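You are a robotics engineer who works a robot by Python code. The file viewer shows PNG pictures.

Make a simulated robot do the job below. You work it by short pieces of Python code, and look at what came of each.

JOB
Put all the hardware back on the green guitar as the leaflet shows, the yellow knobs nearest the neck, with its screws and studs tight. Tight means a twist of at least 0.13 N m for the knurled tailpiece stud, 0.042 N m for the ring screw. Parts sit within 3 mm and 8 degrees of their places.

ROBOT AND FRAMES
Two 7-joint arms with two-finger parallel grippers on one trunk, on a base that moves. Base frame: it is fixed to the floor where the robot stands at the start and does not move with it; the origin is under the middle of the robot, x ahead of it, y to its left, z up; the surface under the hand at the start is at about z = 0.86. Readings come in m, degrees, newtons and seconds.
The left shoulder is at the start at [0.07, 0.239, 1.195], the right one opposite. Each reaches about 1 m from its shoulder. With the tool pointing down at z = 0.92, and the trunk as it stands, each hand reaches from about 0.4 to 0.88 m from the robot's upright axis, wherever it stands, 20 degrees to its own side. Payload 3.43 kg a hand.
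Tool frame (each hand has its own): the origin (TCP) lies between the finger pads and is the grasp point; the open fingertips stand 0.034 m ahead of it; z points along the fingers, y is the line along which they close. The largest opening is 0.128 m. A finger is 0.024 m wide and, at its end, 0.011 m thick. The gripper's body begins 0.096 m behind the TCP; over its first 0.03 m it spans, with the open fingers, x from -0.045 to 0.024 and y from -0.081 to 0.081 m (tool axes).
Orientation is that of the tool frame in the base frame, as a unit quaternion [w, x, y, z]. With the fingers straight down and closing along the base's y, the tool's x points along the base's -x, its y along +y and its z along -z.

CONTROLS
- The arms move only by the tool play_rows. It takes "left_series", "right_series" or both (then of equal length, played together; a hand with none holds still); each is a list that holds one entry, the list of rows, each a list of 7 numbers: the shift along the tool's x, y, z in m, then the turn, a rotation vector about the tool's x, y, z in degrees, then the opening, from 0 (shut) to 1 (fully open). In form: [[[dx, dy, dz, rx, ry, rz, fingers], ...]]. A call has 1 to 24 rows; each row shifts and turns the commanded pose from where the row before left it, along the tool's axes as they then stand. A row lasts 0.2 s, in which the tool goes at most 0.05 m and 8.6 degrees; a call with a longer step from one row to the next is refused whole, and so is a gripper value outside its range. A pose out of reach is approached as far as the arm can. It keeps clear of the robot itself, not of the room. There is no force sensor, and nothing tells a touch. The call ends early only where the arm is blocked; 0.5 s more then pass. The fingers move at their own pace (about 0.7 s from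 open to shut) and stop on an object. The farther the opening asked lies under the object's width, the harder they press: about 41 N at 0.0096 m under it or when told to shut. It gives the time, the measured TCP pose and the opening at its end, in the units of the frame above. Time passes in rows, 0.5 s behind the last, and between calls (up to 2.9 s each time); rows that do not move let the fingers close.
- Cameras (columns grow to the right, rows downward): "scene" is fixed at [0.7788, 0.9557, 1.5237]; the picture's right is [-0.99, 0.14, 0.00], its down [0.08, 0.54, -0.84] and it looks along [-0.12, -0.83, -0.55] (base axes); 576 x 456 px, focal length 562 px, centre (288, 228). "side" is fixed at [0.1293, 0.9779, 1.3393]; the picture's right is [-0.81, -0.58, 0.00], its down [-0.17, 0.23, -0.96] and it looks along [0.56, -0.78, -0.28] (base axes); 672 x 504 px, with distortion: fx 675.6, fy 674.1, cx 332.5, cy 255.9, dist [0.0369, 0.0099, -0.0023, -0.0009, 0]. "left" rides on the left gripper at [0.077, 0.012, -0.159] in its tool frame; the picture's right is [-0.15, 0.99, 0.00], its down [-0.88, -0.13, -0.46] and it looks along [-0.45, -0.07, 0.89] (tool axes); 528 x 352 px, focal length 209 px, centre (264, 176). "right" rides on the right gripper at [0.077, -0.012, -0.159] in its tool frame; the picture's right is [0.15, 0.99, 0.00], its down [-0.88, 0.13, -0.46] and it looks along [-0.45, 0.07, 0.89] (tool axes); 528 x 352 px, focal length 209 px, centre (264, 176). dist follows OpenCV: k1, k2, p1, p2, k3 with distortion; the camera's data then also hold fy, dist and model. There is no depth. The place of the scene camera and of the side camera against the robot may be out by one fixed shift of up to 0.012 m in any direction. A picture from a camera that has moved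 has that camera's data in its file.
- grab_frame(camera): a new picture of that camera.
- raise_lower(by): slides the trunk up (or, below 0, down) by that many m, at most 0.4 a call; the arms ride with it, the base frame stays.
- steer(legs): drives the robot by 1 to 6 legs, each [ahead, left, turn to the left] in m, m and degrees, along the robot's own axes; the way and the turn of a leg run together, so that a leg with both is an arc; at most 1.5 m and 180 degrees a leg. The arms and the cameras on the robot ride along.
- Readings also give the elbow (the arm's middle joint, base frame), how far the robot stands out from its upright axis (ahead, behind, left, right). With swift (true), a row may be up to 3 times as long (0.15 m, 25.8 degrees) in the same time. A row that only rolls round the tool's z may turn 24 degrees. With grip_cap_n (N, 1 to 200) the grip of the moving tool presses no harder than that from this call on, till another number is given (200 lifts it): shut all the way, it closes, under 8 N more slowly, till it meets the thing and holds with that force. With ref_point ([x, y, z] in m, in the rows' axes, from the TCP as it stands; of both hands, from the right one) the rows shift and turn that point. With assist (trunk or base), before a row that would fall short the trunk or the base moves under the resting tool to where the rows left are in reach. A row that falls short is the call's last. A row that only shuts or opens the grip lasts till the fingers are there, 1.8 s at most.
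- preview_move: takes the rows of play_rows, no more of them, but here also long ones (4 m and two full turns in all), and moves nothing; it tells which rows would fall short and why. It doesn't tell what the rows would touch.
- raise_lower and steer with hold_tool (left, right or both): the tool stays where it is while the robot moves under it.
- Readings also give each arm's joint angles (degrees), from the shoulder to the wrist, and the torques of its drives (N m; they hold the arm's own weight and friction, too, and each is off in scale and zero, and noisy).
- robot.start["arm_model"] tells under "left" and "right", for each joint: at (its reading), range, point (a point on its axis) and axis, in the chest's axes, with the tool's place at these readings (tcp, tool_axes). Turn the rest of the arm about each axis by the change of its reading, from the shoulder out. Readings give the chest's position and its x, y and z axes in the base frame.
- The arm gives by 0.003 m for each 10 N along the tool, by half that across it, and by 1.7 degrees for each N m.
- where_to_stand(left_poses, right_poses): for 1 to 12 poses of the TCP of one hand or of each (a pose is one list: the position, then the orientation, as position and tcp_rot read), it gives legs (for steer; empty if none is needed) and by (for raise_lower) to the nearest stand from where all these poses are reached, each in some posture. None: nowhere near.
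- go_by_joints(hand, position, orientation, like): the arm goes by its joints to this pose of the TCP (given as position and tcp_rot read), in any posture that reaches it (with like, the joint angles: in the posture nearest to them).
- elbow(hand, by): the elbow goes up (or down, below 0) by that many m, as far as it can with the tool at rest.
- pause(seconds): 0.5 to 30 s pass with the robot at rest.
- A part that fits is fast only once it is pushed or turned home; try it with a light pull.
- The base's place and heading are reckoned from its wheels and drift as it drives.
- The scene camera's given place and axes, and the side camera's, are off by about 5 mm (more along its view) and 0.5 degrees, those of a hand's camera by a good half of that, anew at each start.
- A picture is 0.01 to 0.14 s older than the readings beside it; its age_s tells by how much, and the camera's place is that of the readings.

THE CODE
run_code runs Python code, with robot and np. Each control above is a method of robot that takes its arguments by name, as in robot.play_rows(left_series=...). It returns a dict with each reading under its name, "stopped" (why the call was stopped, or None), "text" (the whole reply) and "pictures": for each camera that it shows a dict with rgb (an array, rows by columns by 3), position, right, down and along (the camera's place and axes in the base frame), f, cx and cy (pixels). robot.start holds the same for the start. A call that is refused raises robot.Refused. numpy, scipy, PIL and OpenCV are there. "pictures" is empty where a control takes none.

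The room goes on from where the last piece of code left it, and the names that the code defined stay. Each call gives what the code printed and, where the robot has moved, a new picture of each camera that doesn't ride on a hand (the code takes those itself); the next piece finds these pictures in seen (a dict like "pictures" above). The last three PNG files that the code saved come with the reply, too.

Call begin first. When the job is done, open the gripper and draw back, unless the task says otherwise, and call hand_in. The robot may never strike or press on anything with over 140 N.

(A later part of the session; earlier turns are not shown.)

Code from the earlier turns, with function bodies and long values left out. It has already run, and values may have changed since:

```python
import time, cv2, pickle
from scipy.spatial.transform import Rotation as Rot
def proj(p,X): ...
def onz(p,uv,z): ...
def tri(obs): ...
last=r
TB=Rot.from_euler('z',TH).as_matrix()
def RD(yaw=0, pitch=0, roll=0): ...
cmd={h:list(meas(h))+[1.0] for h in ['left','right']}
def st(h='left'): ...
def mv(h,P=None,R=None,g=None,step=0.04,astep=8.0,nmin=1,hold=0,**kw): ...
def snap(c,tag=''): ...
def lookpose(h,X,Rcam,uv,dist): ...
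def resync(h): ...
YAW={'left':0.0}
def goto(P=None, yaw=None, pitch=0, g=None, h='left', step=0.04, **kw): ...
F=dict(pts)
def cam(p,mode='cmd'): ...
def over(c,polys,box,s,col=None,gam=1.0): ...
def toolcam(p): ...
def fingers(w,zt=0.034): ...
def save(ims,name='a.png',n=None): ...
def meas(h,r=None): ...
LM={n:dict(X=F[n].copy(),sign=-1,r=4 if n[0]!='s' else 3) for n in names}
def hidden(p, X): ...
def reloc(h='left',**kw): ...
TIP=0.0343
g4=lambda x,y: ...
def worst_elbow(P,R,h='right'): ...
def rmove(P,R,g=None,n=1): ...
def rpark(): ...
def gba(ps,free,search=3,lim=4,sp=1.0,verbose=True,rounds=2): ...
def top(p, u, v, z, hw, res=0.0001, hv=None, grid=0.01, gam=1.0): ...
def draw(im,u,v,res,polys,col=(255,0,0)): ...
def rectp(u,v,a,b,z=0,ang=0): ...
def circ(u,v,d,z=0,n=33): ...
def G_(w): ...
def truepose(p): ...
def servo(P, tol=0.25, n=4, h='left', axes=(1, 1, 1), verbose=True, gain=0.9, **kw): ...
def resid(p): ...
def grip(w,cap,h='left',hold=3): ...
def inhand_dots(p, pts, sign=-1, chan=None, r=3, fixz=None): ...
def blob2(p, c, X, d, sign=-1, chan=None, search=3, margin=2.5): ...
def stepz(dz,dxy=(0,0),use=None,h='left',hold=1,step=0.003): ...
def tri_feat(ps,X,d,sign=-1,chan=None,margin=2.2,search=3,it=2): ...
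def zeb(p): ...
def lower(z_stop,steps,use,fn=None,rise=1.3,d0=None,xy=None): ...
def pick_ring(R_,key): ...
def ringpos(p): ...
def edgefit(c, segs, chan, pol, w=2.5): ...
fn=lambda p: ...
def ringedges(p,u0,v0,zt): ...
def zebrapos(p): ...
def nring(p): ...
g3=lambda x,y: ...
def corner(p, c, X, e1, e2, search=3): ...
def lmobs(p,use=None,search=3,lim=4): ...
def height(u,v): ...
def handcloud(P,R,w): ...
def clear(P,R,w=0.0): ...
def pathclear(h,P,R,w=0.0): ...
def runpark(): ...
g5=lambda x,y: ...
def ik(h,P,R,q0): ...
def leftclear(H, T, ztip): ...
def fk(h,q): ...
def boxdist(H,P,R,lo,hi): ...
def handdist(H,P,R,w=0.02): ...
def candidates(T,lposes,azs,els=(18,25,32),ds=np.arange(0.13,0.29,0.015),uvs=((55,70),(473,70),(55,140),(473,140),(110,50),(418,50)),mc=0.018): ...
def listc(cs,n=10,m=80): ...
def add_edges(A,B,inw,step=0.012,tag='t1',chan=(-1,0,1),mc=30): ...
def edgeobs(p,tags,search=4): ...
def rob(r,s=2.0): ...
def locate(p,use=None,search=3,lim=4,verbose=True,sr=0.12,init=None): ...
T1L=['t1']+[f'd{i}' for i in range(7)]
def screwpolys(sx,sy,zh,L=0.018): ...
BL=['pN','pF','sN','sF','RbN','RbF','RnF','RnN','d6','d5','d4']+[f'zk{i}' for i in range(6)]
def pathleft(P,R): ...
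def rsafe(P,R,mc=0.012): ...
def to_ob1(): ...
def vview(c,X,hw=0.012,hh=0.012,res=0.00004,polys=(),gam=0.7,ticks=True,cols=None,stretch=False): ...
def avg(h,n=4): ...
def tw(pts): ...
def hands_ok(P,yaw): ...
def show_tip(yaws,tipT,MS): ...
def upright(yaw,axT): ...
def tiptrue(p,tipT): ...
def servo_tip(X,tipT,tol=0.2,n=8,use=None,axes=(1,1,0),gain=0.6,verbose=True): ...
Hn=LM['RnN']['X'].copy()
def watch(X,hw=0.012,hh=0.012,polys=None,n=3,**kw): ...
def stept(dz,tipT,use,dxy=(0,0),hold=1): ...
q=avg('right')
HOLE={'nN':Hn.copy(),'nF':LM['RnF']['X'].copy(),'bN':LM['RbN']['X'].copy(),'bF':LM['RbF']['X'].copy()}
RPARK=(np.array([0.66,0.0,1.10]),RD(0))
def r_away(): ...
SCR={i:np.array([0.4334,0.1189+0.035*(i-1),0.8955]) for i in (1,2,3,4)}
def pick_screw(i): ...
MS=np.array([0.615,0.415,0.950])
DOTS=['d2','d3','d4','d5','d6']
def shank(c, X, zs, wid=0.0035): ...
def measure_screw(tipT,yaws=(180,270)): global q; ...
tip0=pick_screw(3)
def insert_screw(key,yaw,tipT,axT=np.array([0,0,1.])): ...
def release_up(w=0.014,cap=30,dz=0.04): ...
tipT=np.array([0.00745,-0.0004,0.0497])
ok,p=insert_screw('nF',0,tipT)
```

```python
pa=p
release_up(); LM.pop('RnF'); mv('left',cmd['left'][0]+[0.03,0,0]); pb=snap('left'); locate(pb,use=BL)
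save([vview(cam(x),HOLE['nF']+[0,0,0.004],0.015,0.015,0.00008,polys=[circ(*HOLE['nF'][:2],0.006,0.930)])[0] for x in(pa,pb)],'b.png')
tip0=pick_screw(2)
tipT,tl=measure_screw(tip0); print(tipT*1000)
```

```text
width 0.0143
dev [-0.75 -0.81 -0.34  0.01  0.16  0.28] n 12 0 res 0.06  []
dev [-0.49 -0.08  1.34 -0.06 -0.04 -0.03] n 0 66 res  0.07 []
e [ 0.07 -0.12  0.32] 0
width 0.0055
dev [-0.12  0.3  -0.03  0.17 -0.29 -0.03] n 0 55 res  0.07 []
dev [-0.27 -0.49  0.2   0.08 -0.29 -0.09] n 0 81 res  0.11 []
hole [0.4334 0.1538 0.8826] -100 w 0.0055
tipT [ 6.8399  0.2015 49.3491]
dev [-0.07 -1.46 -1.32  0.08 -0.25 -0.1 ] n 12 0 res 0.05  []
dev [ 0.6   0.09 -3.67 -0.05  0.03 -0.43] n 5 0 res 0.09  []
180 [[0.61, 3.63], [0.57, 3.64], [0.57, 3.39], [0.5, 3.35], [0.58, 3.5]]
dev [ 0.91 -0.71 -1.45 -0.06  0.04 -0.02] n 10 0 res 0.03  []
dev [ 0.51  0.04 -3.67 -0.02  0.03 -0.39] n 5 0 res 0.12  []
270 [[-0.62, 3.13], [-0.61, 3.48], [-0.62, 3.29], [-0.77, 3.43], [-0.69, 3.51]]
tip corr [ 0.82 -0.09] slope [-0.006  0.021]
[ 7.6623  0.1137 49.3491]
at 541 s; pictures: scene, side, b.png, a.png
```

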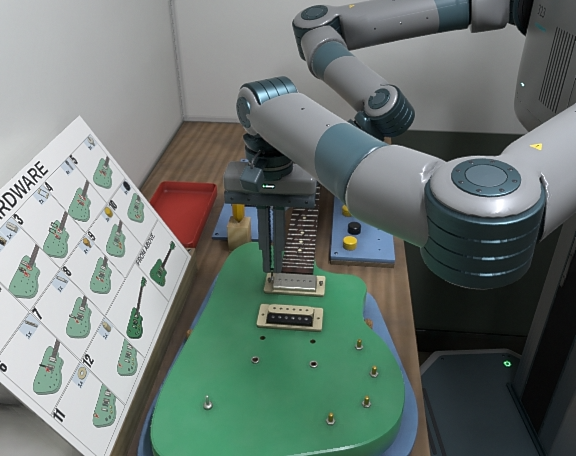

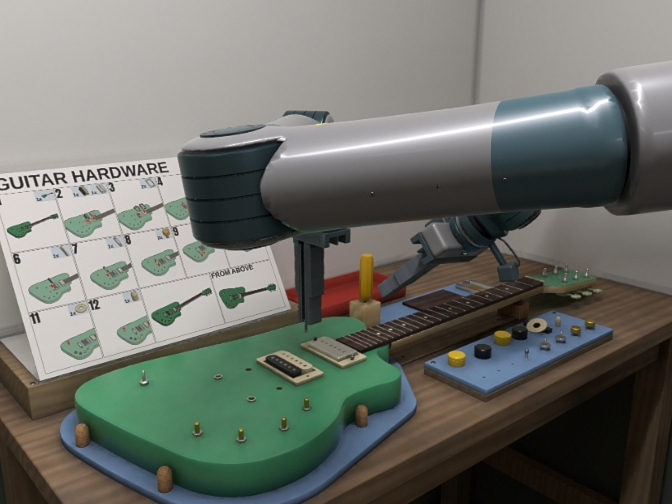

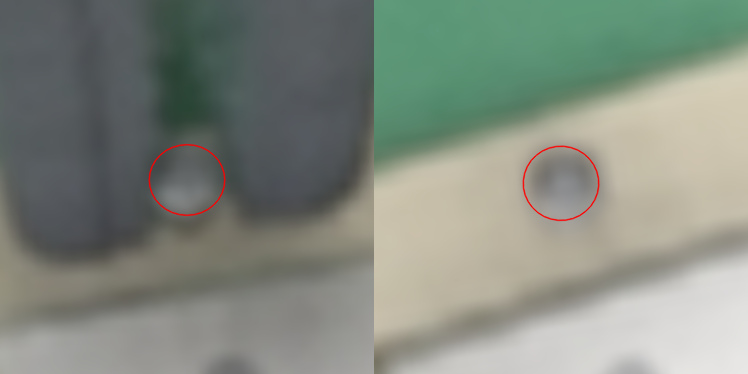

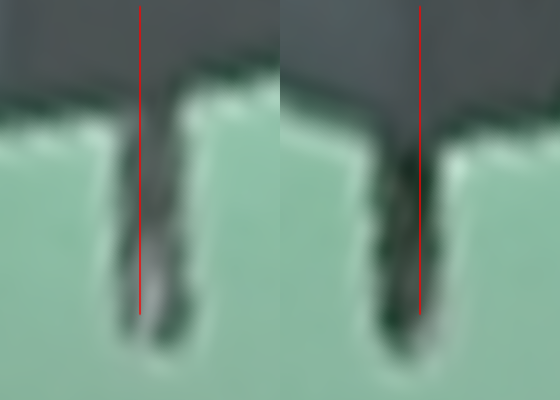

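```python
r_away()
ok,p=insert_screw('bF',0,np.array([0.0075,0.0000,0.0497])); print(ok)
```

```text
dev [ 0.8   0.24 -0.29  0.28  0.08  0.05] n 13 0 res 0.06  []
[-0.24  0.2  -0.  ] [-0.1   0.12 -0.  ] 
tip [0.6236 0.4721 0.9264] lag [ 0.31 -0.    0.43] w 0.0055
tip [0.6237 0.472  0.9243] lag [ 0.44 -0.1  -0.18] w 0.0055
tip [0.623  0.4721 0.9232] lag [-0.31  0.    0.22] w 0.0055
tip [0.6229 0.4718 0.9211] lag [-0.36 -0.3  -0.34] w 0.0055
tip [0.6229 0.4722 0.92  ] lag [-0.36  0.1   0.01] w 0.0055
tip [0.6231 0.4716 0.9186] lag [-0.18 -0.44  0.17] w 0.0055
tip [0.6232 0.4718 0.9172] lag [-0.1  -0.24  0.27] w 0.0055
tip [0.6233 0.4718 0.9151] lag [ 0.03 -0.24 -0.37] w 0.0055
tip [0.6234 0.472  0.9141] lag [ 0.08 -0.07  0.08] w 0.0055
tip [0.6236 0.4715 0.9128] lag [ 0.27 -0.55  0.32] w 0.0055
tip [0.6232 0.4717 0.9108] lag [-0.06 -0.33 -0.16] w 0.0055
True
at 563 s; pictures: scene, side
```

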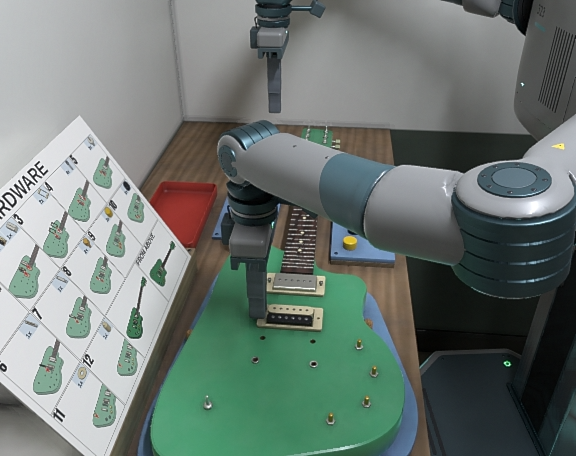

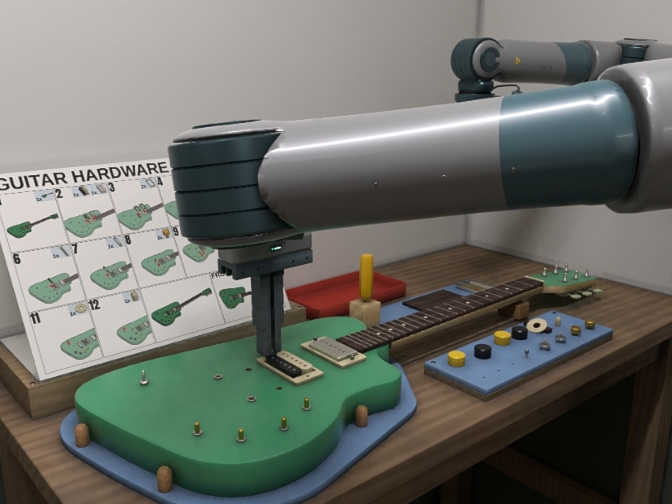

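```python
release_up(); LM.pop('RbF')
tip0=pick_screw(1)
tipT,tl=measure_screw(tip0); print(tipT*1000)
```

```text
width 0.0144
dev [-1.89 -0.23  0.68  0.07 -0.   -0.09] n 0 71 res  0.09 []
e [-0.09  0.06 -0.27] 2
width 0.0056
dev [ 0.69  0.83  0.93 -0.06 -0.27 -0.11] n 0 62 res  0.09 []
dev [-0.14  0.21  0.31 -0.01 -0.22 -0.1 ] n 0 81 res  0.12 []
hole [0.4334 0.1186 0.8826] -93 w 0.0056
tipT [ 6.8727  0.1452 50.4617]
dev [ 1.74 -0.71  0.62 -0.03 -0.17 -0.14] n 12 0 res 0.05  []
dev [ 0.56  0.9  -4.43  0.1   0.11 -0.4 ] n 5 0 res 0.07  []
180 [[0.13, 3.7], [0.23, 3.68], [0.18, 3.53], [0.14, 3.58], [0.29, 3.53]]
dev [ 1.6  -0.52 -0.31 -0.01  0.08  0.02] n 9 0 res 0.05  []
dev [ 0.5   0.79 -4.38  0.14  0.11 -0.35] n 5 0 res 0.11  []
270 [[-0.59, 3.01], [-0.56, 3.37], [-0.61, 3.09], [-0.6, 3.38], [-0.54, 3.51]]
tip corr [ 0.47 -0.4 ] slope [-0.008 -0.013]
[ 7.3424 -0.2536 50.4617]
at 595 s; pictures: scene, side, a.png
```

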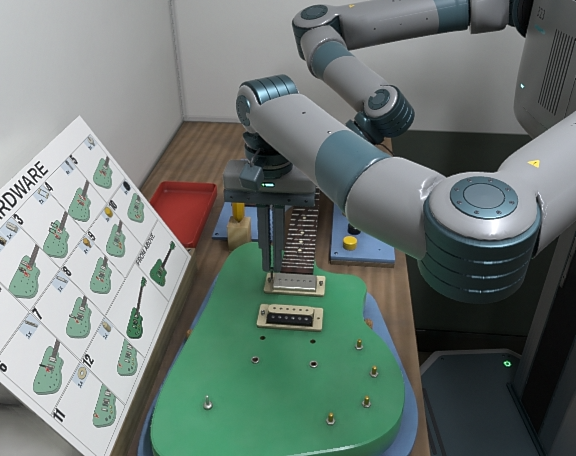

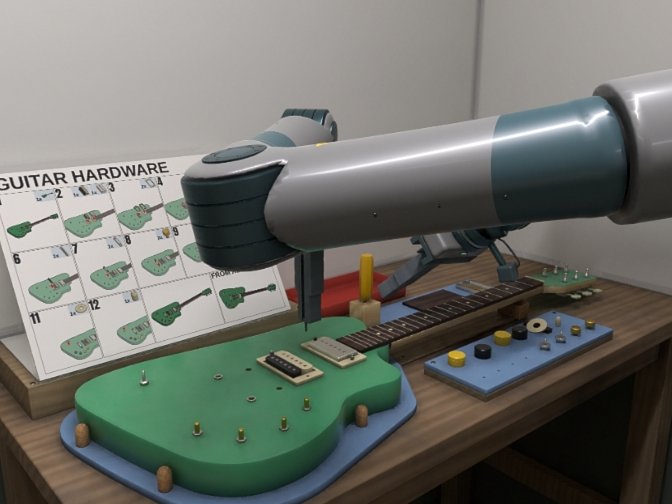

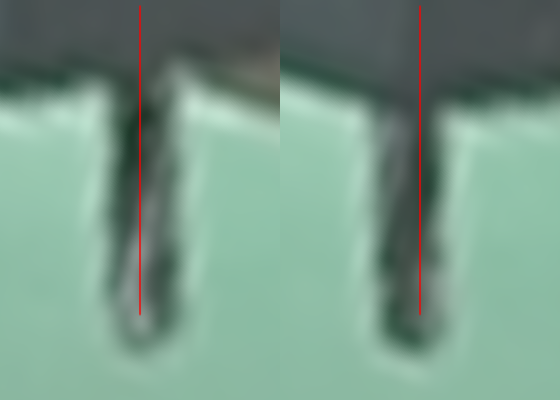

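```python
r_away()
ok,p=insert_screw('bN',180,np.array([0.0073,-0.0002,0.0507])); print(ok)
if ok:
    release_up(); LM.pop('RbN'); print(TB.T@last['left_elbow'],last['left_joint angles'])
    goto([0.60,0.40,1.08],180,g=1.0)
    SV=[]
    for yaw,P in [(270,[0.70,0.16,1.065]),(90,[0.70,0.26,1.065]),(0,[0.72,0.21,1.065])]:
        goto(P,yaw); mv('left',hold=1); SV.append(snap('left')); locate(SV[-1],use=BL+['d1','d2','d3'])
    save([top(x,0.705,0.21,1.012,0.02,0.00008) for x in SV])
```

```text
dev [ 1.66  0.22  0.27 -0.07 -0.13  0.07] n 12 0 res 0.05  []
[ 0.48  0.04 -0.  ] [ 0.51 -0.25 -0.  ] [-0.45  0.21 -0.  ] [-0.54  0.22 -0.  ] [ 0.22 -0.13 -0.  ] 
tip [0.5385 0.4717 0.9262] lag [-0.23 -0.46  0.17] w 0.0056
tip [0.5386 0.472  0.9243] lag [-0.19 -0.17 -0.2 ] w 0.0056
tip [0.5388 0.4717 0.9232] lag [ 0.   -0.53  0.14] w 0.0056
tip [0.5388 0.472  0.921 ] lag [ 0.04 -0.17 -0.56] w 0.0056
tip [0.5389 0.4716 0.9199] lag [ 0.12 -0.58 -0.14] w 0.0056
tip [0.539  0.4718 0.9188] lag [ 0.23 -0.39  0.2 ] w 0.0056
tip [0.5384 0.4715 0.9167] lag [-0.37 -0.67 -0.31] w 0.0056
tip [0.5381 0.4718 0.9155] lag [-0.64 -0.36 -0.08] w 0.0056
tip [0.5383 0.4716 0.9138] lag [-0.46 -0.63 -0.25] w 0.0056
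tip [0.5382 0.4718 0.9125] lag [-0.57 -0.39 -0.06] w 0.0056
tip [0.5384 0.4714 0.9105] lag [-0.4  -0.78 -0.51] w 0.0056
True
width 0.0144
[0.2973 0.7191 1.2278] [78.2, 55.4, -81.0, 117.4, -96.4, 92.2, 53.0]
dev [-0.56  0.22  0.1   0.04 -0.08  0.15] n 4 0 res 0.2  []
dev [-1.   -0.45  0.37  0.2   0.03  0.21] n 2 0 res 0.03  []
dev [-1.42 -0.59  1.73  0.08  0.04  0.24] n 5 0 res 0.08  []
at 630 s; pictures: scene, side, a.png
```

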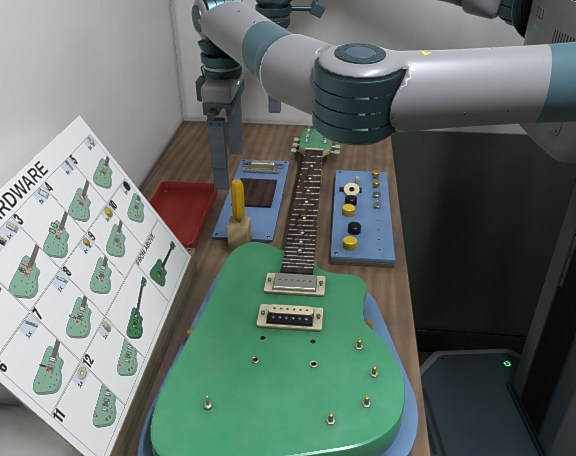

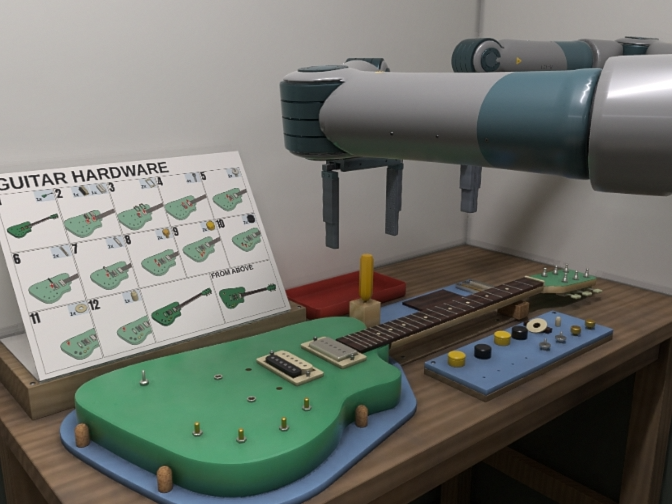

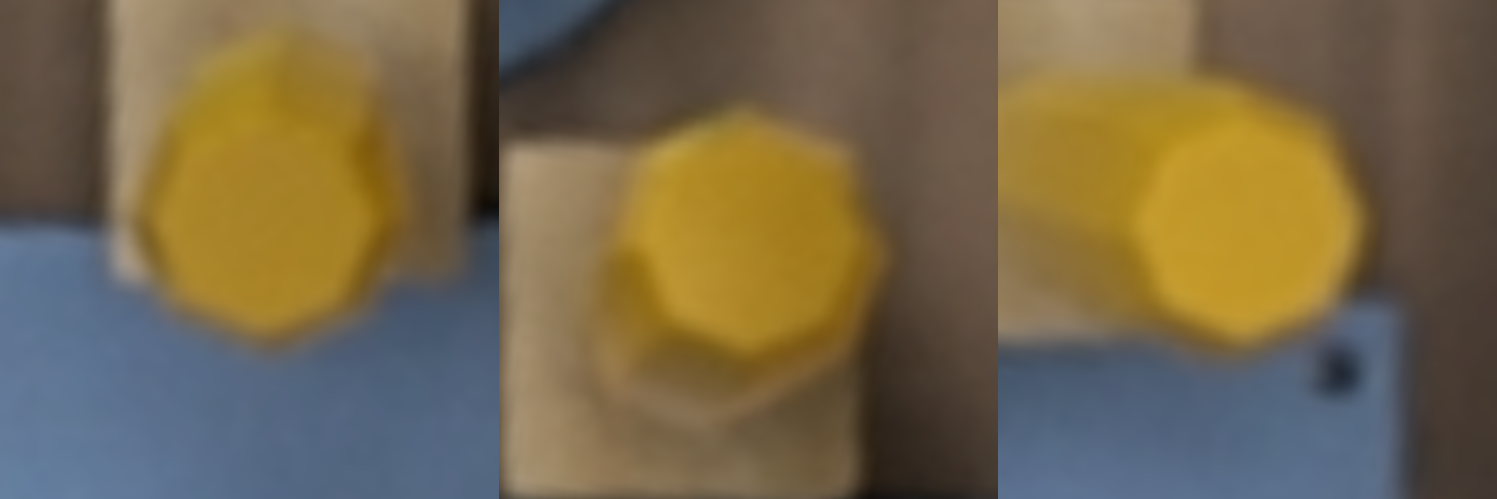

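```python
def tq(n=20,h='left'):
    global last
    T=[]
    for i in range(n):
        last=robot.pause(seconds=0.5); T.append(last[h+'_joint torques'])
    return np.array(T)
goto([0.62,0.33,1.08],180)
t0=time.time()
for dy in(20,-20,-20,20):
    goto(yaw=YAW['left']+dy); T=tq(20); print(dy,T.mean(0).round(3),T.std(0).round(3),T[:,6].tolist()[:8])
print(time.time()-t0)
```

```text
20 [26.983  0.873 10.879 -0.857 -0.182  0.232 -0.032] [0.292 0.371 0.316 0.28  0.057 0.057 0.047] [-0.03, 0.06, -0.04, -0.1, -0.07, 0.01, -0.03, -0.08]
-20 [27.14   0.929 11.008 -0.6   -0.174  0.253 -0.022] [0.231 0.281 0.247 0.323 0.04  0.056 0.06 ] [0.09, -0.01, 0.0, -0.08, -0.01, 0.05, -0.02, -0.07]
-20 [26.978  0.93  10.945 -0.699 -0.182  0.198 -0.039] [0.313 0.363 0.44  0.272 0.041 0.052 0.041] [-0.04, -0.01, -0.02, -0.12, -0.1, 0.03, -0.04, -0.03]
20 [27.096  1.018 10.896 -0.844 -0.165  0.189 -0.014] [0.372 0.369 0.318 0.283 0.054 0.044 0.046] [-0.06, -0.05, -0.02, 0.02, -0.08, -0.02, 0.04, -0.05]
38.8830304145813
at 682 s; pictures: scene, side
```

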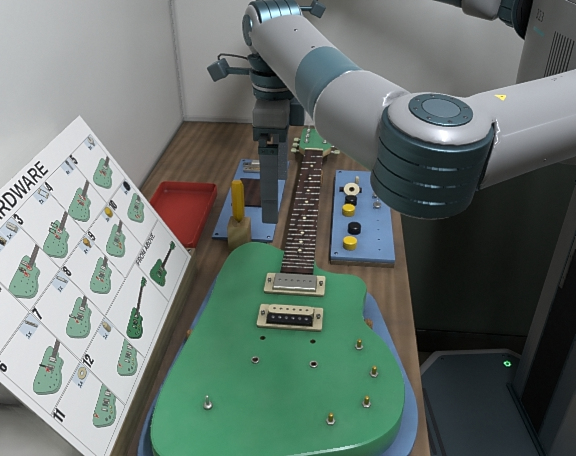

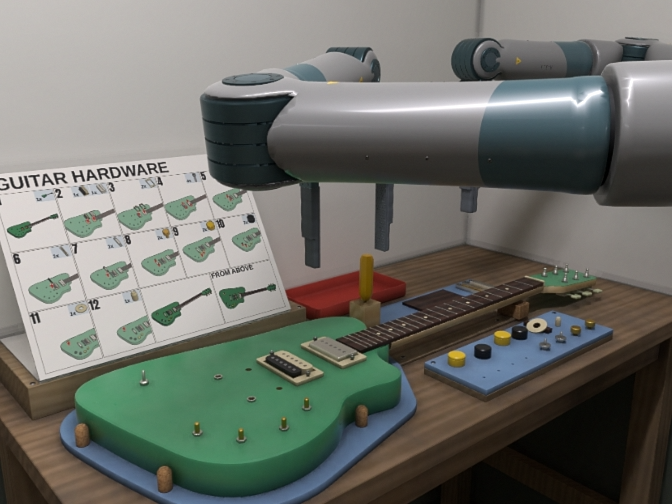

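```python
SD=np.array([0.7053,0.2117,1.011]); SL=['d1','d2','d3','d4','d5','d6']
print(hands_ok([SD[0],SD[1],0.985],247.5))
goto([SD[0],SD[1],1.07],247.5,g=G_(0.045)); p=reloc(use=SL)
goto([SD[0],SD[1],1.0],step=0.02); goto([SD[0],SD[1],0.988],step=0.006)
p0=servo([SD[0],SD[1],0.988],n=6,tol=0.35,use=SL,gain=0.6)
def octa(u,v,D,z,a0=0): 
    t=np.radians(a0+45*np.arange(9)); return np.stack([u+D/2*np.cos(t),v+D/2*np.sin(t),np.full(9,z)],1)
save([over(cam(p0),[octa(SD[0],SD[1],0.019,1.011),octa(SD[0],SD[1],0.024,0.94)],(200,100,330,230),7)])
```

```text
0.06086585992893376
locate: too few ['d2']
servo e [1.14 0.95 1.56] rot [ 0.18 -0.11  0.08]
servo e [0.73 0.78 0.63] rot [ 0.17 -0.12  0.06]
servo e [ 0.75  0.54 -0.32] rot [ 0.22 -0.17  0.08]
servo e [0.96 0.31 0.52] rot [ 0.22 -0.17  0.07]
servo e [-0.83 -0.42 -0.06] rot [ 0.18 -0.11  0.06]
servo e [-0.81 -0.2  -0.6 ] rot [ 0.21 -0.16  0.05]
at 690 s; pictures: scene, side, a.png
```

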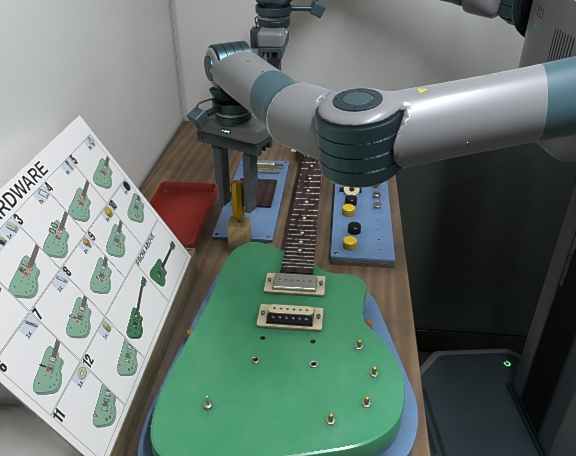

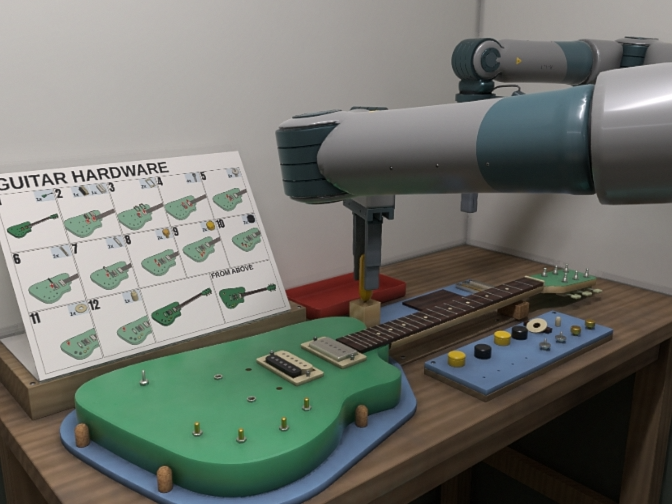

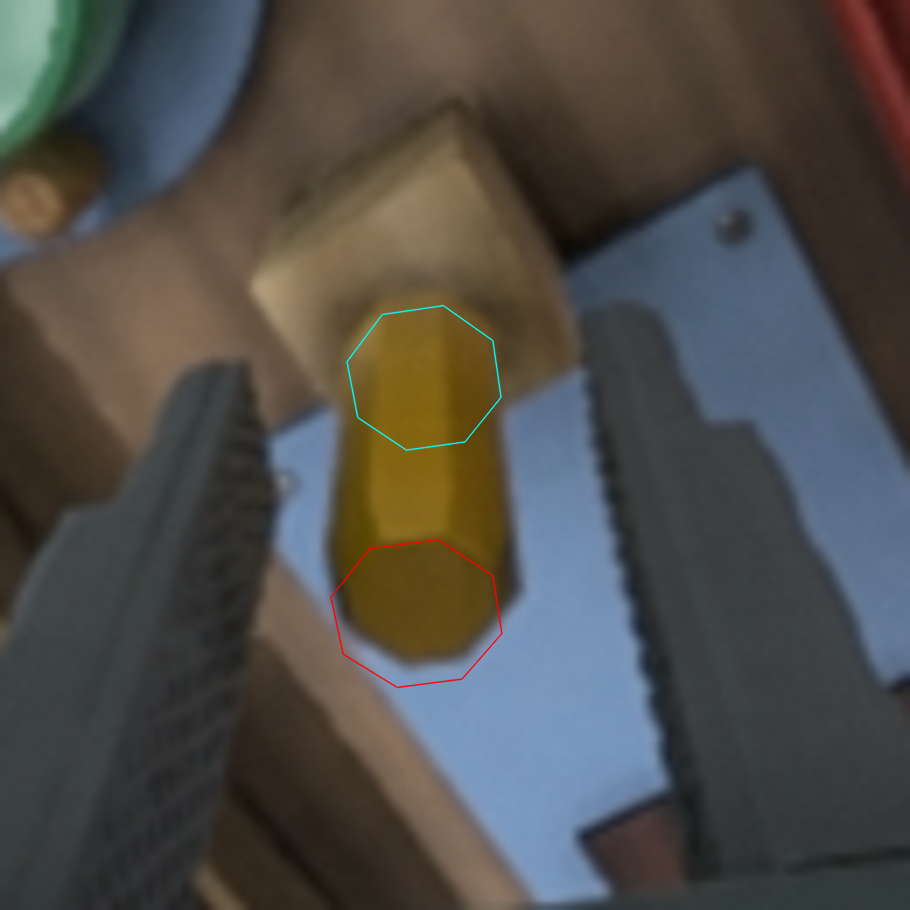

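```python
ob=[(cam(x),proj(cam(x),[0.705+(a-250)*8e-5,0.21-(b-250)*8e-5,1.012])[0]) for x,(a,b) in zip(SV,[(265,225),(250,232),(249,228)])]+[(cam(p0),np.array([200+423/7,100+601/7]))]
X,e=tri(ob); print(X,e); Xt=onz(toolcam(p0),ob[-1][1],truepose(p0)[0][2]-X[2]); print('top in tool',Xt*1000)
mv('left',cmd['left'][0]+cmd['left'][1]@np.array([Xt[0],Xt[1]+0.0003,0])*0.8,hold=1)
p0=snap('left'); locate(p0,use=SL); print(truepose(p0)[0])
grip(0,41); pg=snap('left'); locate(pg,use=SL); SDG=(truepose(pg)[0].copy(),cmd['left'][1].copy()); print(SDG[0])
mv('left',cmd['left'][0]+[0,0,0.02],step=0.004); p1=snap('left'); st()
mv('left',cmd['left'][0]+[0,0,0.07],step=0.01); p2=snap('left'); st()
save([over(toolcam(x),[[[0,0,-0.02],[0,0,0.125]]],(220,90,310,210),6) for x in(p0,pg,p2)])
```

```text
[0.7058 0.2117 1.0085] [[-0.3, -0.1], [-0.6, -0.2], [0.1, -0.1], [-0.2, 0.1]]
top in tool [ -0.1323   0.0225 -19.8748]
dev [-1.42 -1.27 -1.48  0.17 -0.11  0.06] n 2 0 res 0.06  []
[0.7057 0.2115 0.9879]
width 0.0227
dev [-1.35 -1.34 -1.24  0.24 -0.07  0.09] n 3 0 res 0.08  []
[0.7058 0.2115 0.9882]
left P [0.7069 0.2111 1.0093] err mm [-0.3 -1.7 -0.1] deg [ 0.4  -0.11 -0.12] w 0.0227 J [84.0, 13.2, -85.3, 79.5, -96.8, 92.2, 125.0] T [30.57, 0.25, 10.75, 0.13, -0.12, 0.4, 0.0]
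left P [0.7069 0.2109 1.0786] err mm [-0.2 -1.9 -0.8] deg [ 0.4  -0.11 -0.12] w 0.0227 J [89.2, 12.9, -82.6, 79.4, -92.6, 97.0, 125.3] T [31.42, 0.5, 10.73, -0.93, -0.12, 0.3, -0.08]
at 695 s; pictures: scene, side, a.png
```

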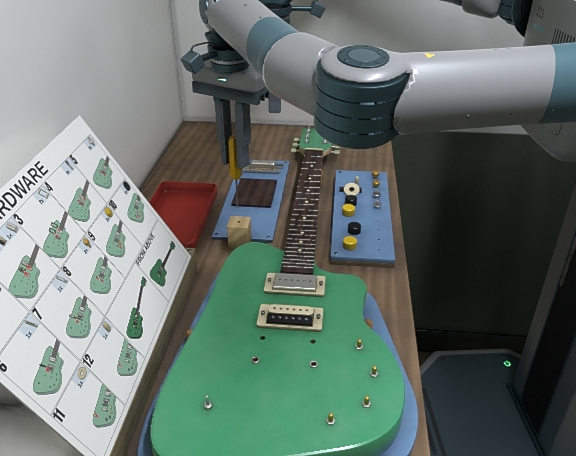

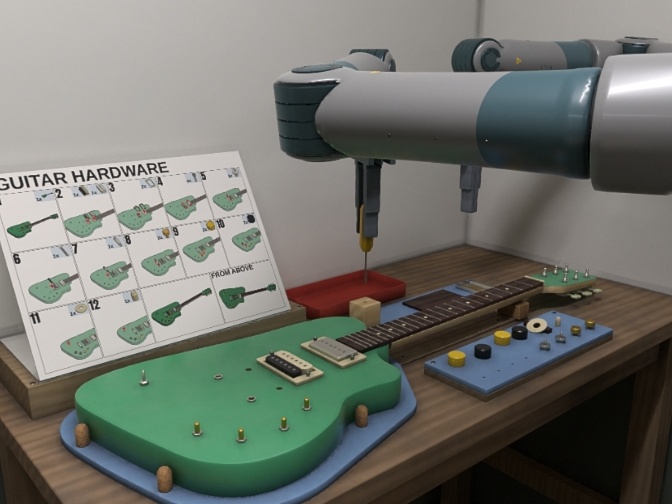

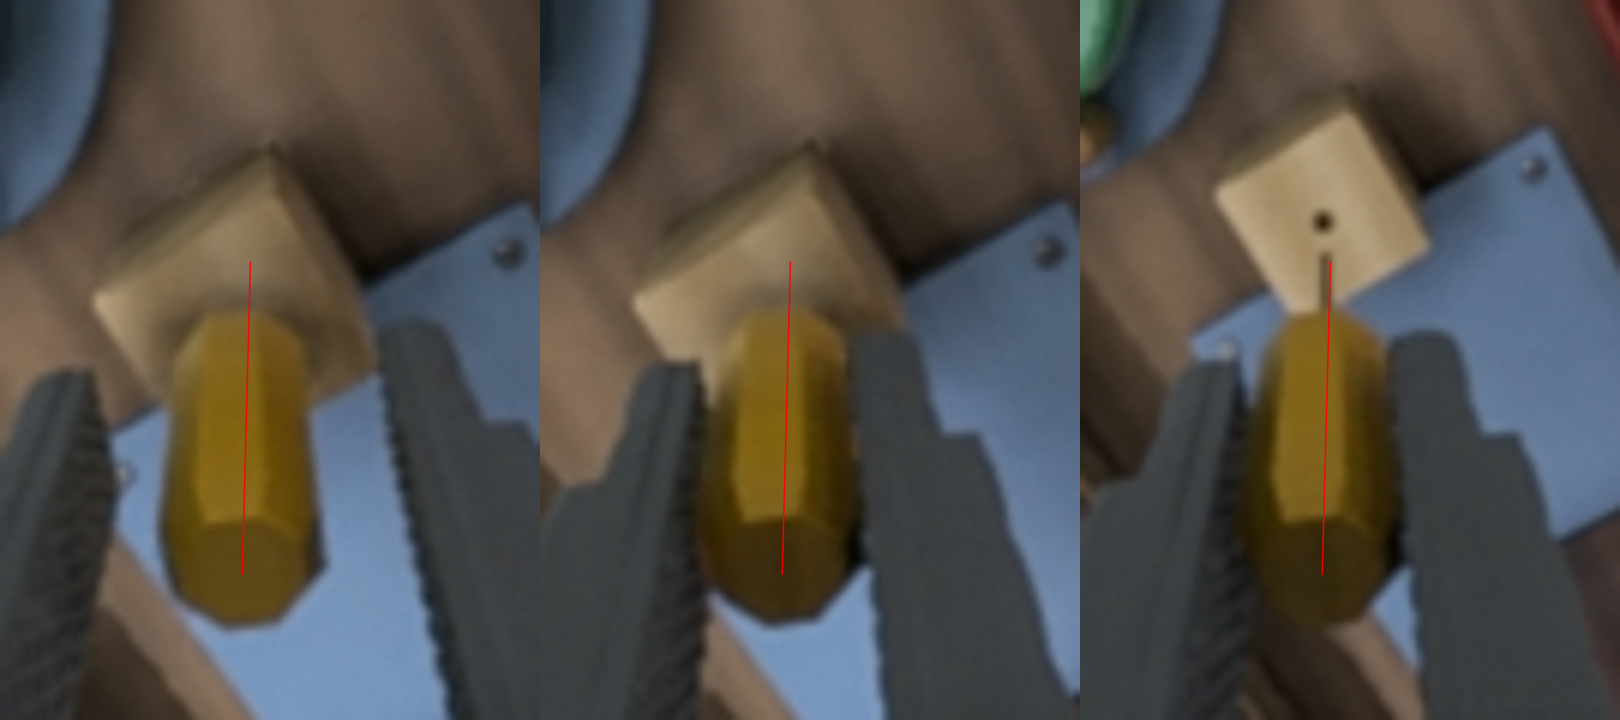

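```python
locate(p2,use=SL); b=blob2(p2,cam(p2),np.array([0.7057,0.2115,0.924]),0.005,chan=[1,0,0]); print('block hole',onz(cam(p2),b[0],0.924),b[4])
_height=height
def height(u,v):
    if 0.675<u<0.735 and 0.18<v<0.24: return 0.925
    return _height(u,v)
HT={k:np.array([h[0],h[1],0.930]) for k,h in HOLE.items()}
res_=[]
for az in(215,230,245,260):
  for el in(18,24,30):
    dirv=-np.array([np.cos(np.radians(el))*np.cos(np.radians(az)),np.cos(np.radians(el))*np.sin(np.radians(az)),np.sin(np.radians(el))])
    for uv in((470,70),(470,130),(430,60)):
        dc=np.array([(uv[0]-264)/208.7,(uv[1]-176)/208.7,1]); dc/=np.linalg.norm(dc); R0c=Rot.align_vectors([dirv],[dc])[0].as_matrix()
        for roll in range(60,150,10):
            Rc=Rot.from_rotvec(dirv*np.radians(roll)).as_matrix()@R0c
            for d in np.arange(0.10,0.22,0.01):
                ok=True
                for T_ in HT.values():
                    P,R=lookpose('right',T_,Rc,uv,d); H=handcloud(P,R,0)
                    if min(x[2]-height(x[0],x[1]) for x in H)<0.012 or leftclear(H,T_,1.024)<0.012 or np.hypot(*(H[:,:2]-T_[:2]).T).min()<0.035: ok=False;break
                if ok: res_.append((208.7/(d*dc[2]**1.5)/1000,az,el,uv,roll,round(d,3),Rc)); break
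res_.sort(key=lambda x:-x[0]); print(len(res_)); GO=[]
for c_ in res_[:50]:
    qs=[ik('right',*lookpose('right',HT[k],c_[6],c_[3],c_[5]),np.array([80,0,-100,110,-140,90,-60.])) for k in('nN','bN','bF')]
    if max(e for _,e in qs)<1:
        P,R=lookpose('right',HT['nN'],c_[6],c_[3],c_[5]); print(len(GO),round(c_[0],2),c_[1:6],P.round(3),R[:,2].round(2),[x.round(0).tolist() for x,_ in qs]); GO.append(c_)
    if len(GO)>7: break
```

```text
locate: too few ['d4']
block hole [0.7064 0.215  0.924 ] 0.004356129387479758
65
0 2.01 (245, 18, (470, 70), 100, np.float64(0.19)) [0.628 0.29  0.988] [ 0.84  0.32 -0.44] [[97.0, -4.0, -129.0, 115.0, -161.0, 86.0, -37.0], [90.0, -9.0, -121.0, 103.0, -159.0, 86.0, -48.0], [90.0, -5.0, -120.0, 92.0, -160.0, 73.0, -54.0]]
1 1.91 (215, 24, (470, 70), 90, np.float64(0.2)) [0.561 0.252 0.987] [ 0.81 -0.16 -0.56] [[90.0, -11.0, -117.0, 111.0, -132.0, 112.0, -25.0], [86.0, -18.0, -112.0, 97.0, -135.0, 112.0, -34.0], [82.0, -12.0, -107.0, 89.0, -144.0, 106.0, -48.0]]
2 1.91 (230, 18, (470, 70), 70, np.float64(0.2)) [0.582 0.29  1.036] [ 0.97  0.13 -0.19] [[99.0, -19.0, -132.0, 115.0, -150.0, 112.0, -39.0], [90.0, -20.0, -122.0, 102.0, -159.0, 112.0, -56.0], [91.0, -15.0, -124.0, 94.0, -161.0, 100.0, -59.0]]
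3 1.91 (230, 18, (470, 70), 90, np.float64(0.2)) [0.592 0.266 0.999] [ 0.91  0.09 -0.41] [[87.0, -5.0, -119.0, 116.0, -157.0, 110.0, -42.0], [84.0, -13.0, -115.0, 103.0, -156.0, 107.0, -48.0], [84.0, -8.0, -113.0, 95.0, -159.0, 96.0, -55.0]]
4 1.91 (245, 18, (470, 70), 80, np.float64(0.2)) [0.611 0.301 1.029] [ 0.9   0.37 -0.23] [[106.0, -17.0, -141.0, 118.0, -161.0, 95.0, -33.0], [99.0, -18.0, -131.0, 106.0, -161.0, 93.0, -46.0], [103.0, -18.0, -138.0, 96.0, -161.0, 79.0, -43.0]]
5 1.91 (245, 18, (470, 70), 90, np.float64(0.2)) [0.619 0.291 1.011] [ 0.88  0.34 -0.34] [[102.0, -10.0, -136.0, 117.0, -161.0, 91.0, -34.0], [95.0, -13.0, -126.0, 105.0, -161.0, 90.0, -48.0], [97.0, -10.0, -130.0, 95.0, -161.0, 76.0, -48.0]]
6 1.91 (245, 24, (470, 70), 100, np.float64(0.2)) [0.628 0.281 0.985] [ 0.78  0.26 -0.57] [[93.0, 2.0, -120.0, 115.0, -154.0, 85.0, -49.0], [88.0, -5.0, -113.0, 103.0, -152.0, 85.0, -57.0], [87.0, -2.0, -112.0, 92.0, -152.0, 74.0, -65.0]]
7 1.81 (215, 30, (470, 70), 90, np.float64(0.21)) [0.556 0.247 0.991] [ 0.73 -0.19 -0.65] [[89.0, -8.0, -111.0, 111.0, -128.0, 112.0, -30.0], [85.0, -16.0, -107.0, 97.0, -130.0, 112.0, -38.0], [83.0, -11.0, -104.0, 88.0, -137.0, 106.0, -50.0]]
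at 695 s; pictures: none, as the robot has not moved
```

```python
OBS_=GO[6]
def obpose(k): return lookpose('right',HT[k],OBS_[6],OBS_[3],OBS_[5])
dT=np.array([0.0,-0.001,0.129])
MS2=np.array([0.565,0.405,0.955])
goto([0.62,0.33,1.10],247.5); goto(MS2-RD(270)@dT,270); p=reloc(use=BL)
P,R=obpose('nN'); rsafe(P+[0,-0.12,0.05],R); rsafe(P,R)
MM=[]
for yaw in(270,180,90,0):
    Pp=MS2-RD(yaw)@dT; assert hands_ok(Pp,yaw)>0.008,hands_ok(Pp,yaw)
    goto(Pp,yaw); mv('left',hold=1); pl=avg('left',3); locate(pl,use=BL); q=avg('right',3); locate(q,use=DOTS,search=4,lim=6,sr=0.2,init=[0.5,0.5,-4,0,0,-0.3]); MM.append((yaw,pl,q))
ims=[]
for yaw,pl,q in MM:
    X=tiptrue(pl,dT); ims.append(vview(cam(q),X+[0,0,0.005],0.007,0.013,0.00004,polys=[[X+[0,0,0.018],X+[0,0,0.008]],[X]])[0])
save(ims); print(last['left_joint angles'])
```

```text
dev [-0.84 -1.27  1.04 -0.05  0.07  0.03] n 8 0 res 0.06  []
dev [ 0.54 -0.02 -0.36 -0.11  0.09  0.01] n 8 0 res 0.06  []
dev [ 0.72  0.59 -4.63  0.37 -0.01 -0.5 ] n 3 0 res 0.1  []
dev [ 0.37 -0.22 -1.33 -0.   -0.27  0.22] n 11 0 res 0.06  []
dev [ 0.58  0.67 -4.62  0.37 -0.   -0.48] n 3 0 res 0.08  []
locate: too few ['d6']
dev [ 0.69  0.6  -4.6   0.38 -0.   -0.5 ] n 3 0 res 0.1  []
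dev [ 0.42  0.48 -1.27 -0.07 -0.03  0.08] n 10 0 res 0.06  []
dev [ 0.92  0.59 -4.31  0.38 -0.   -0.5 ] n 3 0 res 0.09  []
[84.9, 45.0, -78.3, 113.6, -90.3, 98.7, -120.3]
at 713 s; pictures: scene, side, a.png
```

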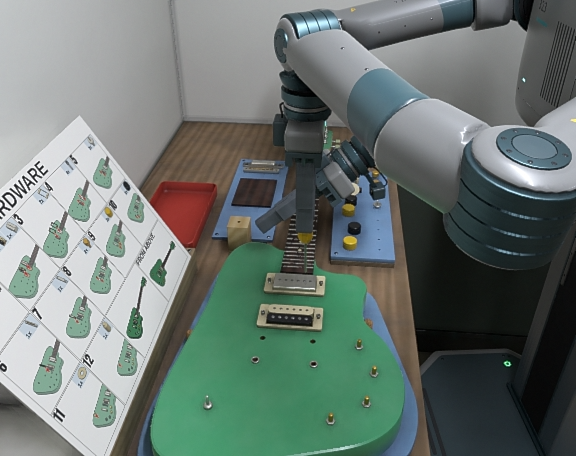

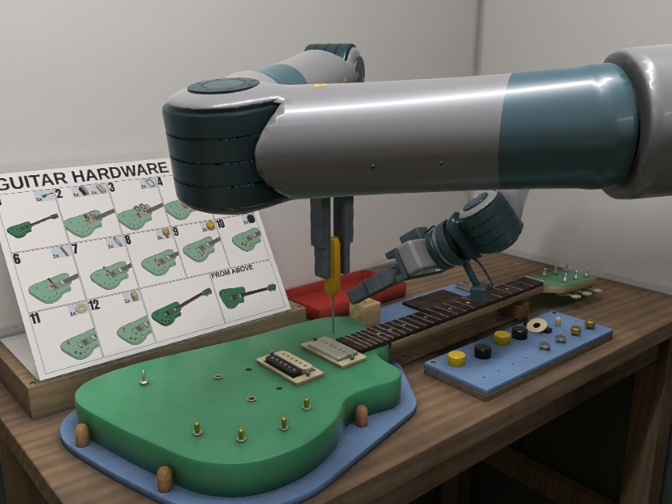

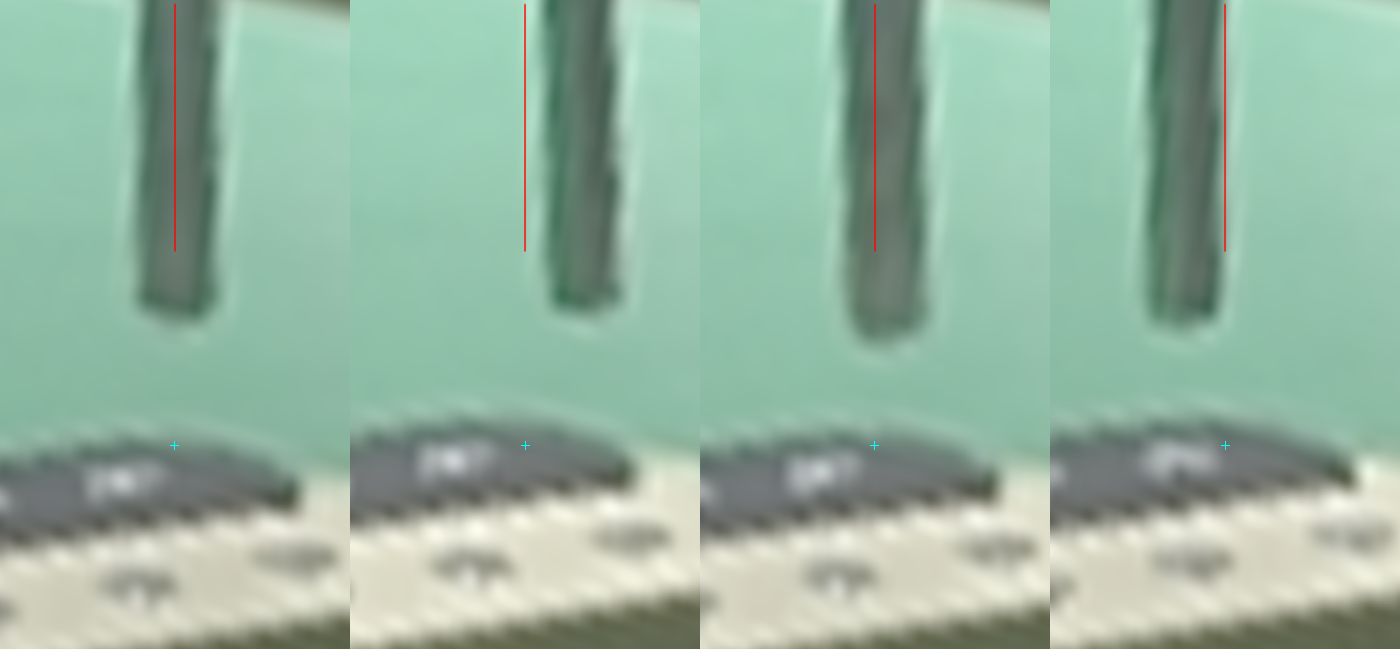

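```python
A=[];B=[]
for yaw,pl,q in MM:
    if not pl['ok']: continue
    Pl,Rl=truepose(pl); X=Pl+Rl@dT; o,rt=shank(cam(MM[0][2]) | {'rgb':q['rgb']},X,[0.008,0.010,0.012,0.014]); A.append(np.r_[(Rl.T@rt)[:2],1]); B.append(o[:,0].mean()); print(yaw,o.mean(0))
s=np.linalg.lstsq(np.array(A),np.array(B),rcond=None)[0]; print(s)
dT=np.array([dT[0]+s[0]*1e-3,dT[1]+s[1]*1e-3,0.1235]); print(dT)
save([over(toolcam(pl),[[dT],[dT+[0,0,-0.03]]],(250,120,280,150),14) for _,pl,_ in MM],'b.png')
K='nN'; S0=np.array([F[K][0]+0.0002,F[K][1]+0.0002,0.930])
goto(np.array([S0[0],S0[1],0.95])-RD(180)@dT,180); goto(S0+[0,0,0.012]-RD(280)@dT,280); p=reloc(use=BL)
mv('left',S0+[0,0,0.006]-RD(280)@dT,step=0.003); mv('left',S0+[0,0,0.003]-RD(280)@dT,step=0.002)
pl=servo_tip(S0,dT,use=BL,tol=0.25); print(tiptrue(pl,dT),last['left_joint angles'])
q=avg('right',3); locate(q,use=DOTS,search=4,lim=6,sr=0.2,init=[0.5,0.5,-4,0,0,-0.3])
save([watch(S0,0.009,0.010,polys=[[S0+[0,0,0.012],S0+[0,0,0.008]]],res=0.00003)])
```

```text
270 [0.0883 3.1647]
180 [0.853 6.049]
0 [-1.5976  3.3307]
[ 0.8208  1.0184 -0.3736]
[0.0008 0.     0.1235]
dev [ 1.4  -0.66  0.53 -0.07 -0.08  0.09] n 8 0 res 0.07  []
[-0.37  0.46 -0.  ] [-0.22  0.29 -0.  ] [ 0.41  0.29 -0.  ] [ 0.69  0.28 -0.  ] [-0.25  0.02 -0.  ] [-0.44  0.01 -0.  ] [ 0.34 -0.73 -0.  ] [ 0.39 -0.21 -0.  ] 
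[0.5382 0.3924 0.9325] [84.3, 45.6, -80.1, 119.3, -91.0, 96.9, 164.7]
dev [ 0.87  0.61 -4.28  0.38 -0.   -0.5 ] n 3 0 res 0.09  []
at 727 s; pictures: scene, side, b.png, a.png
```

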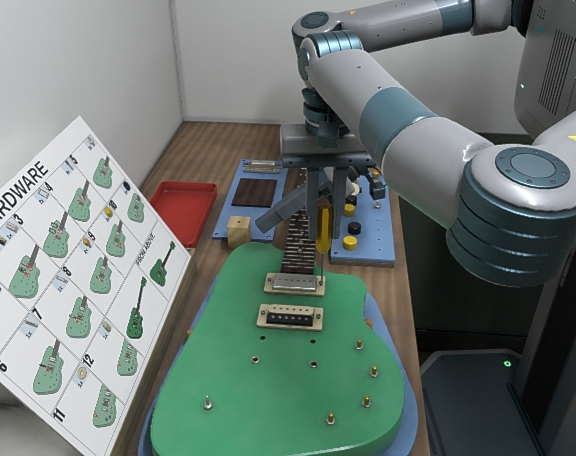

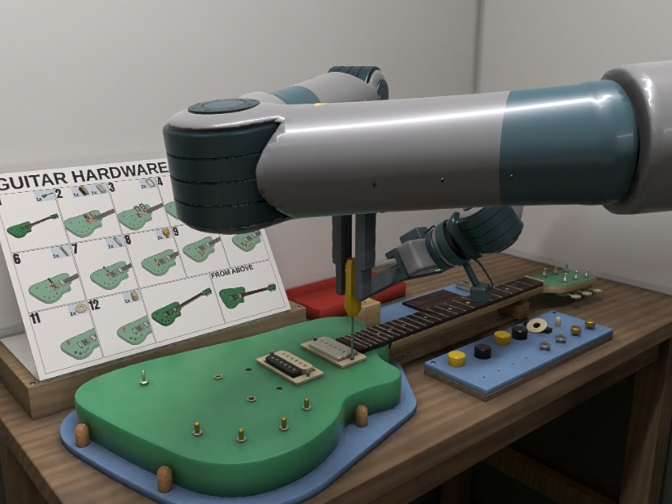

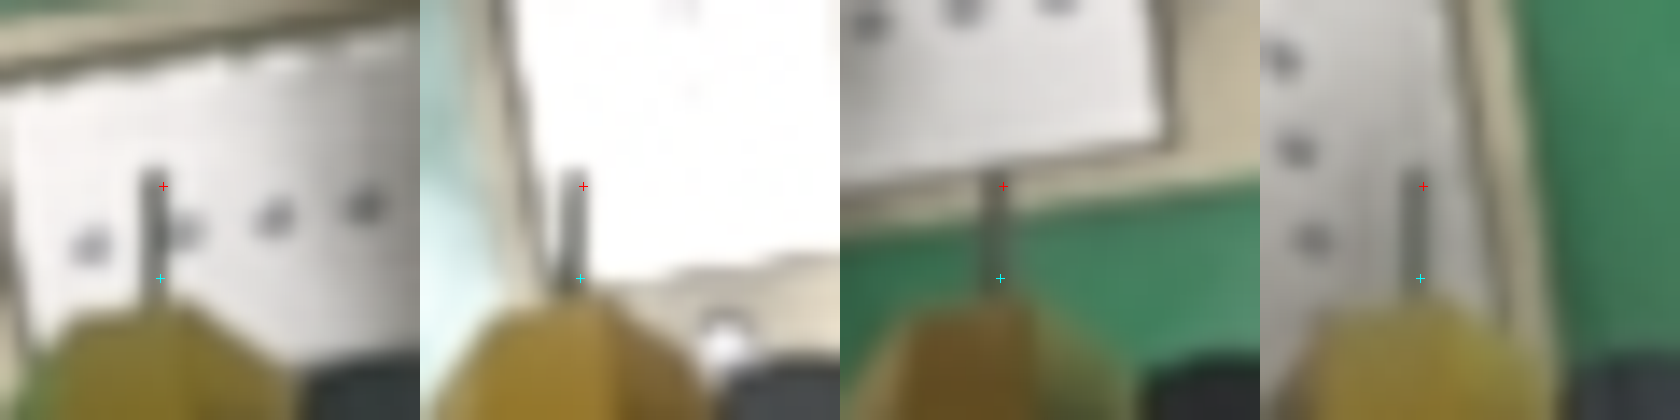

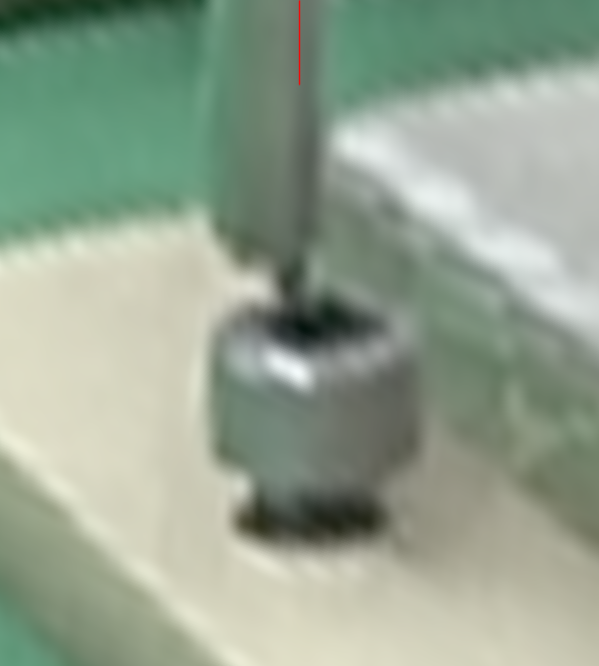

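```python
dT=np.array([0.00165,-0.00055,0.1235])
mv('left',S0+[0,0,0.003]-RD(280)@dT); pl=servo_tip(S0,dT,use=BL,tol=0.3); ims=[watch(S0,0.006,0.008,res=0.00003)]
for dz in(-1.5,-1.5,-1,-1,-1,-1):
    p=stept(dz,dT,BL)
    if p['lag'][2]>1.0: break
ims.append(watch(S0,0.006,0.008,res=0.00003)); save(ims)
```

```text
[-0.04 -0.08 -0.  ] 
tip [0.539  0.3923 0.932 ] lag [0.33 0.17 0.49] w 0.0227
tip [0.5383 0.3921 0.93  ] lag [-0.36 -0.02 -0.04] w 0.0227
tip [0.5385 0.3917 0.9283] lag [-0.11 -0.42 -0.67] w 0.0227
tip [0.5385 0.3917 0.9283] lag [-0.13 -0.4   0.33] w 0.0227
tip [0.5385 0.3917 0.9282] lag [-0.14 -0.41  1.24] w 0.0227
at 731 s; pictures: scene, side, a.png
```

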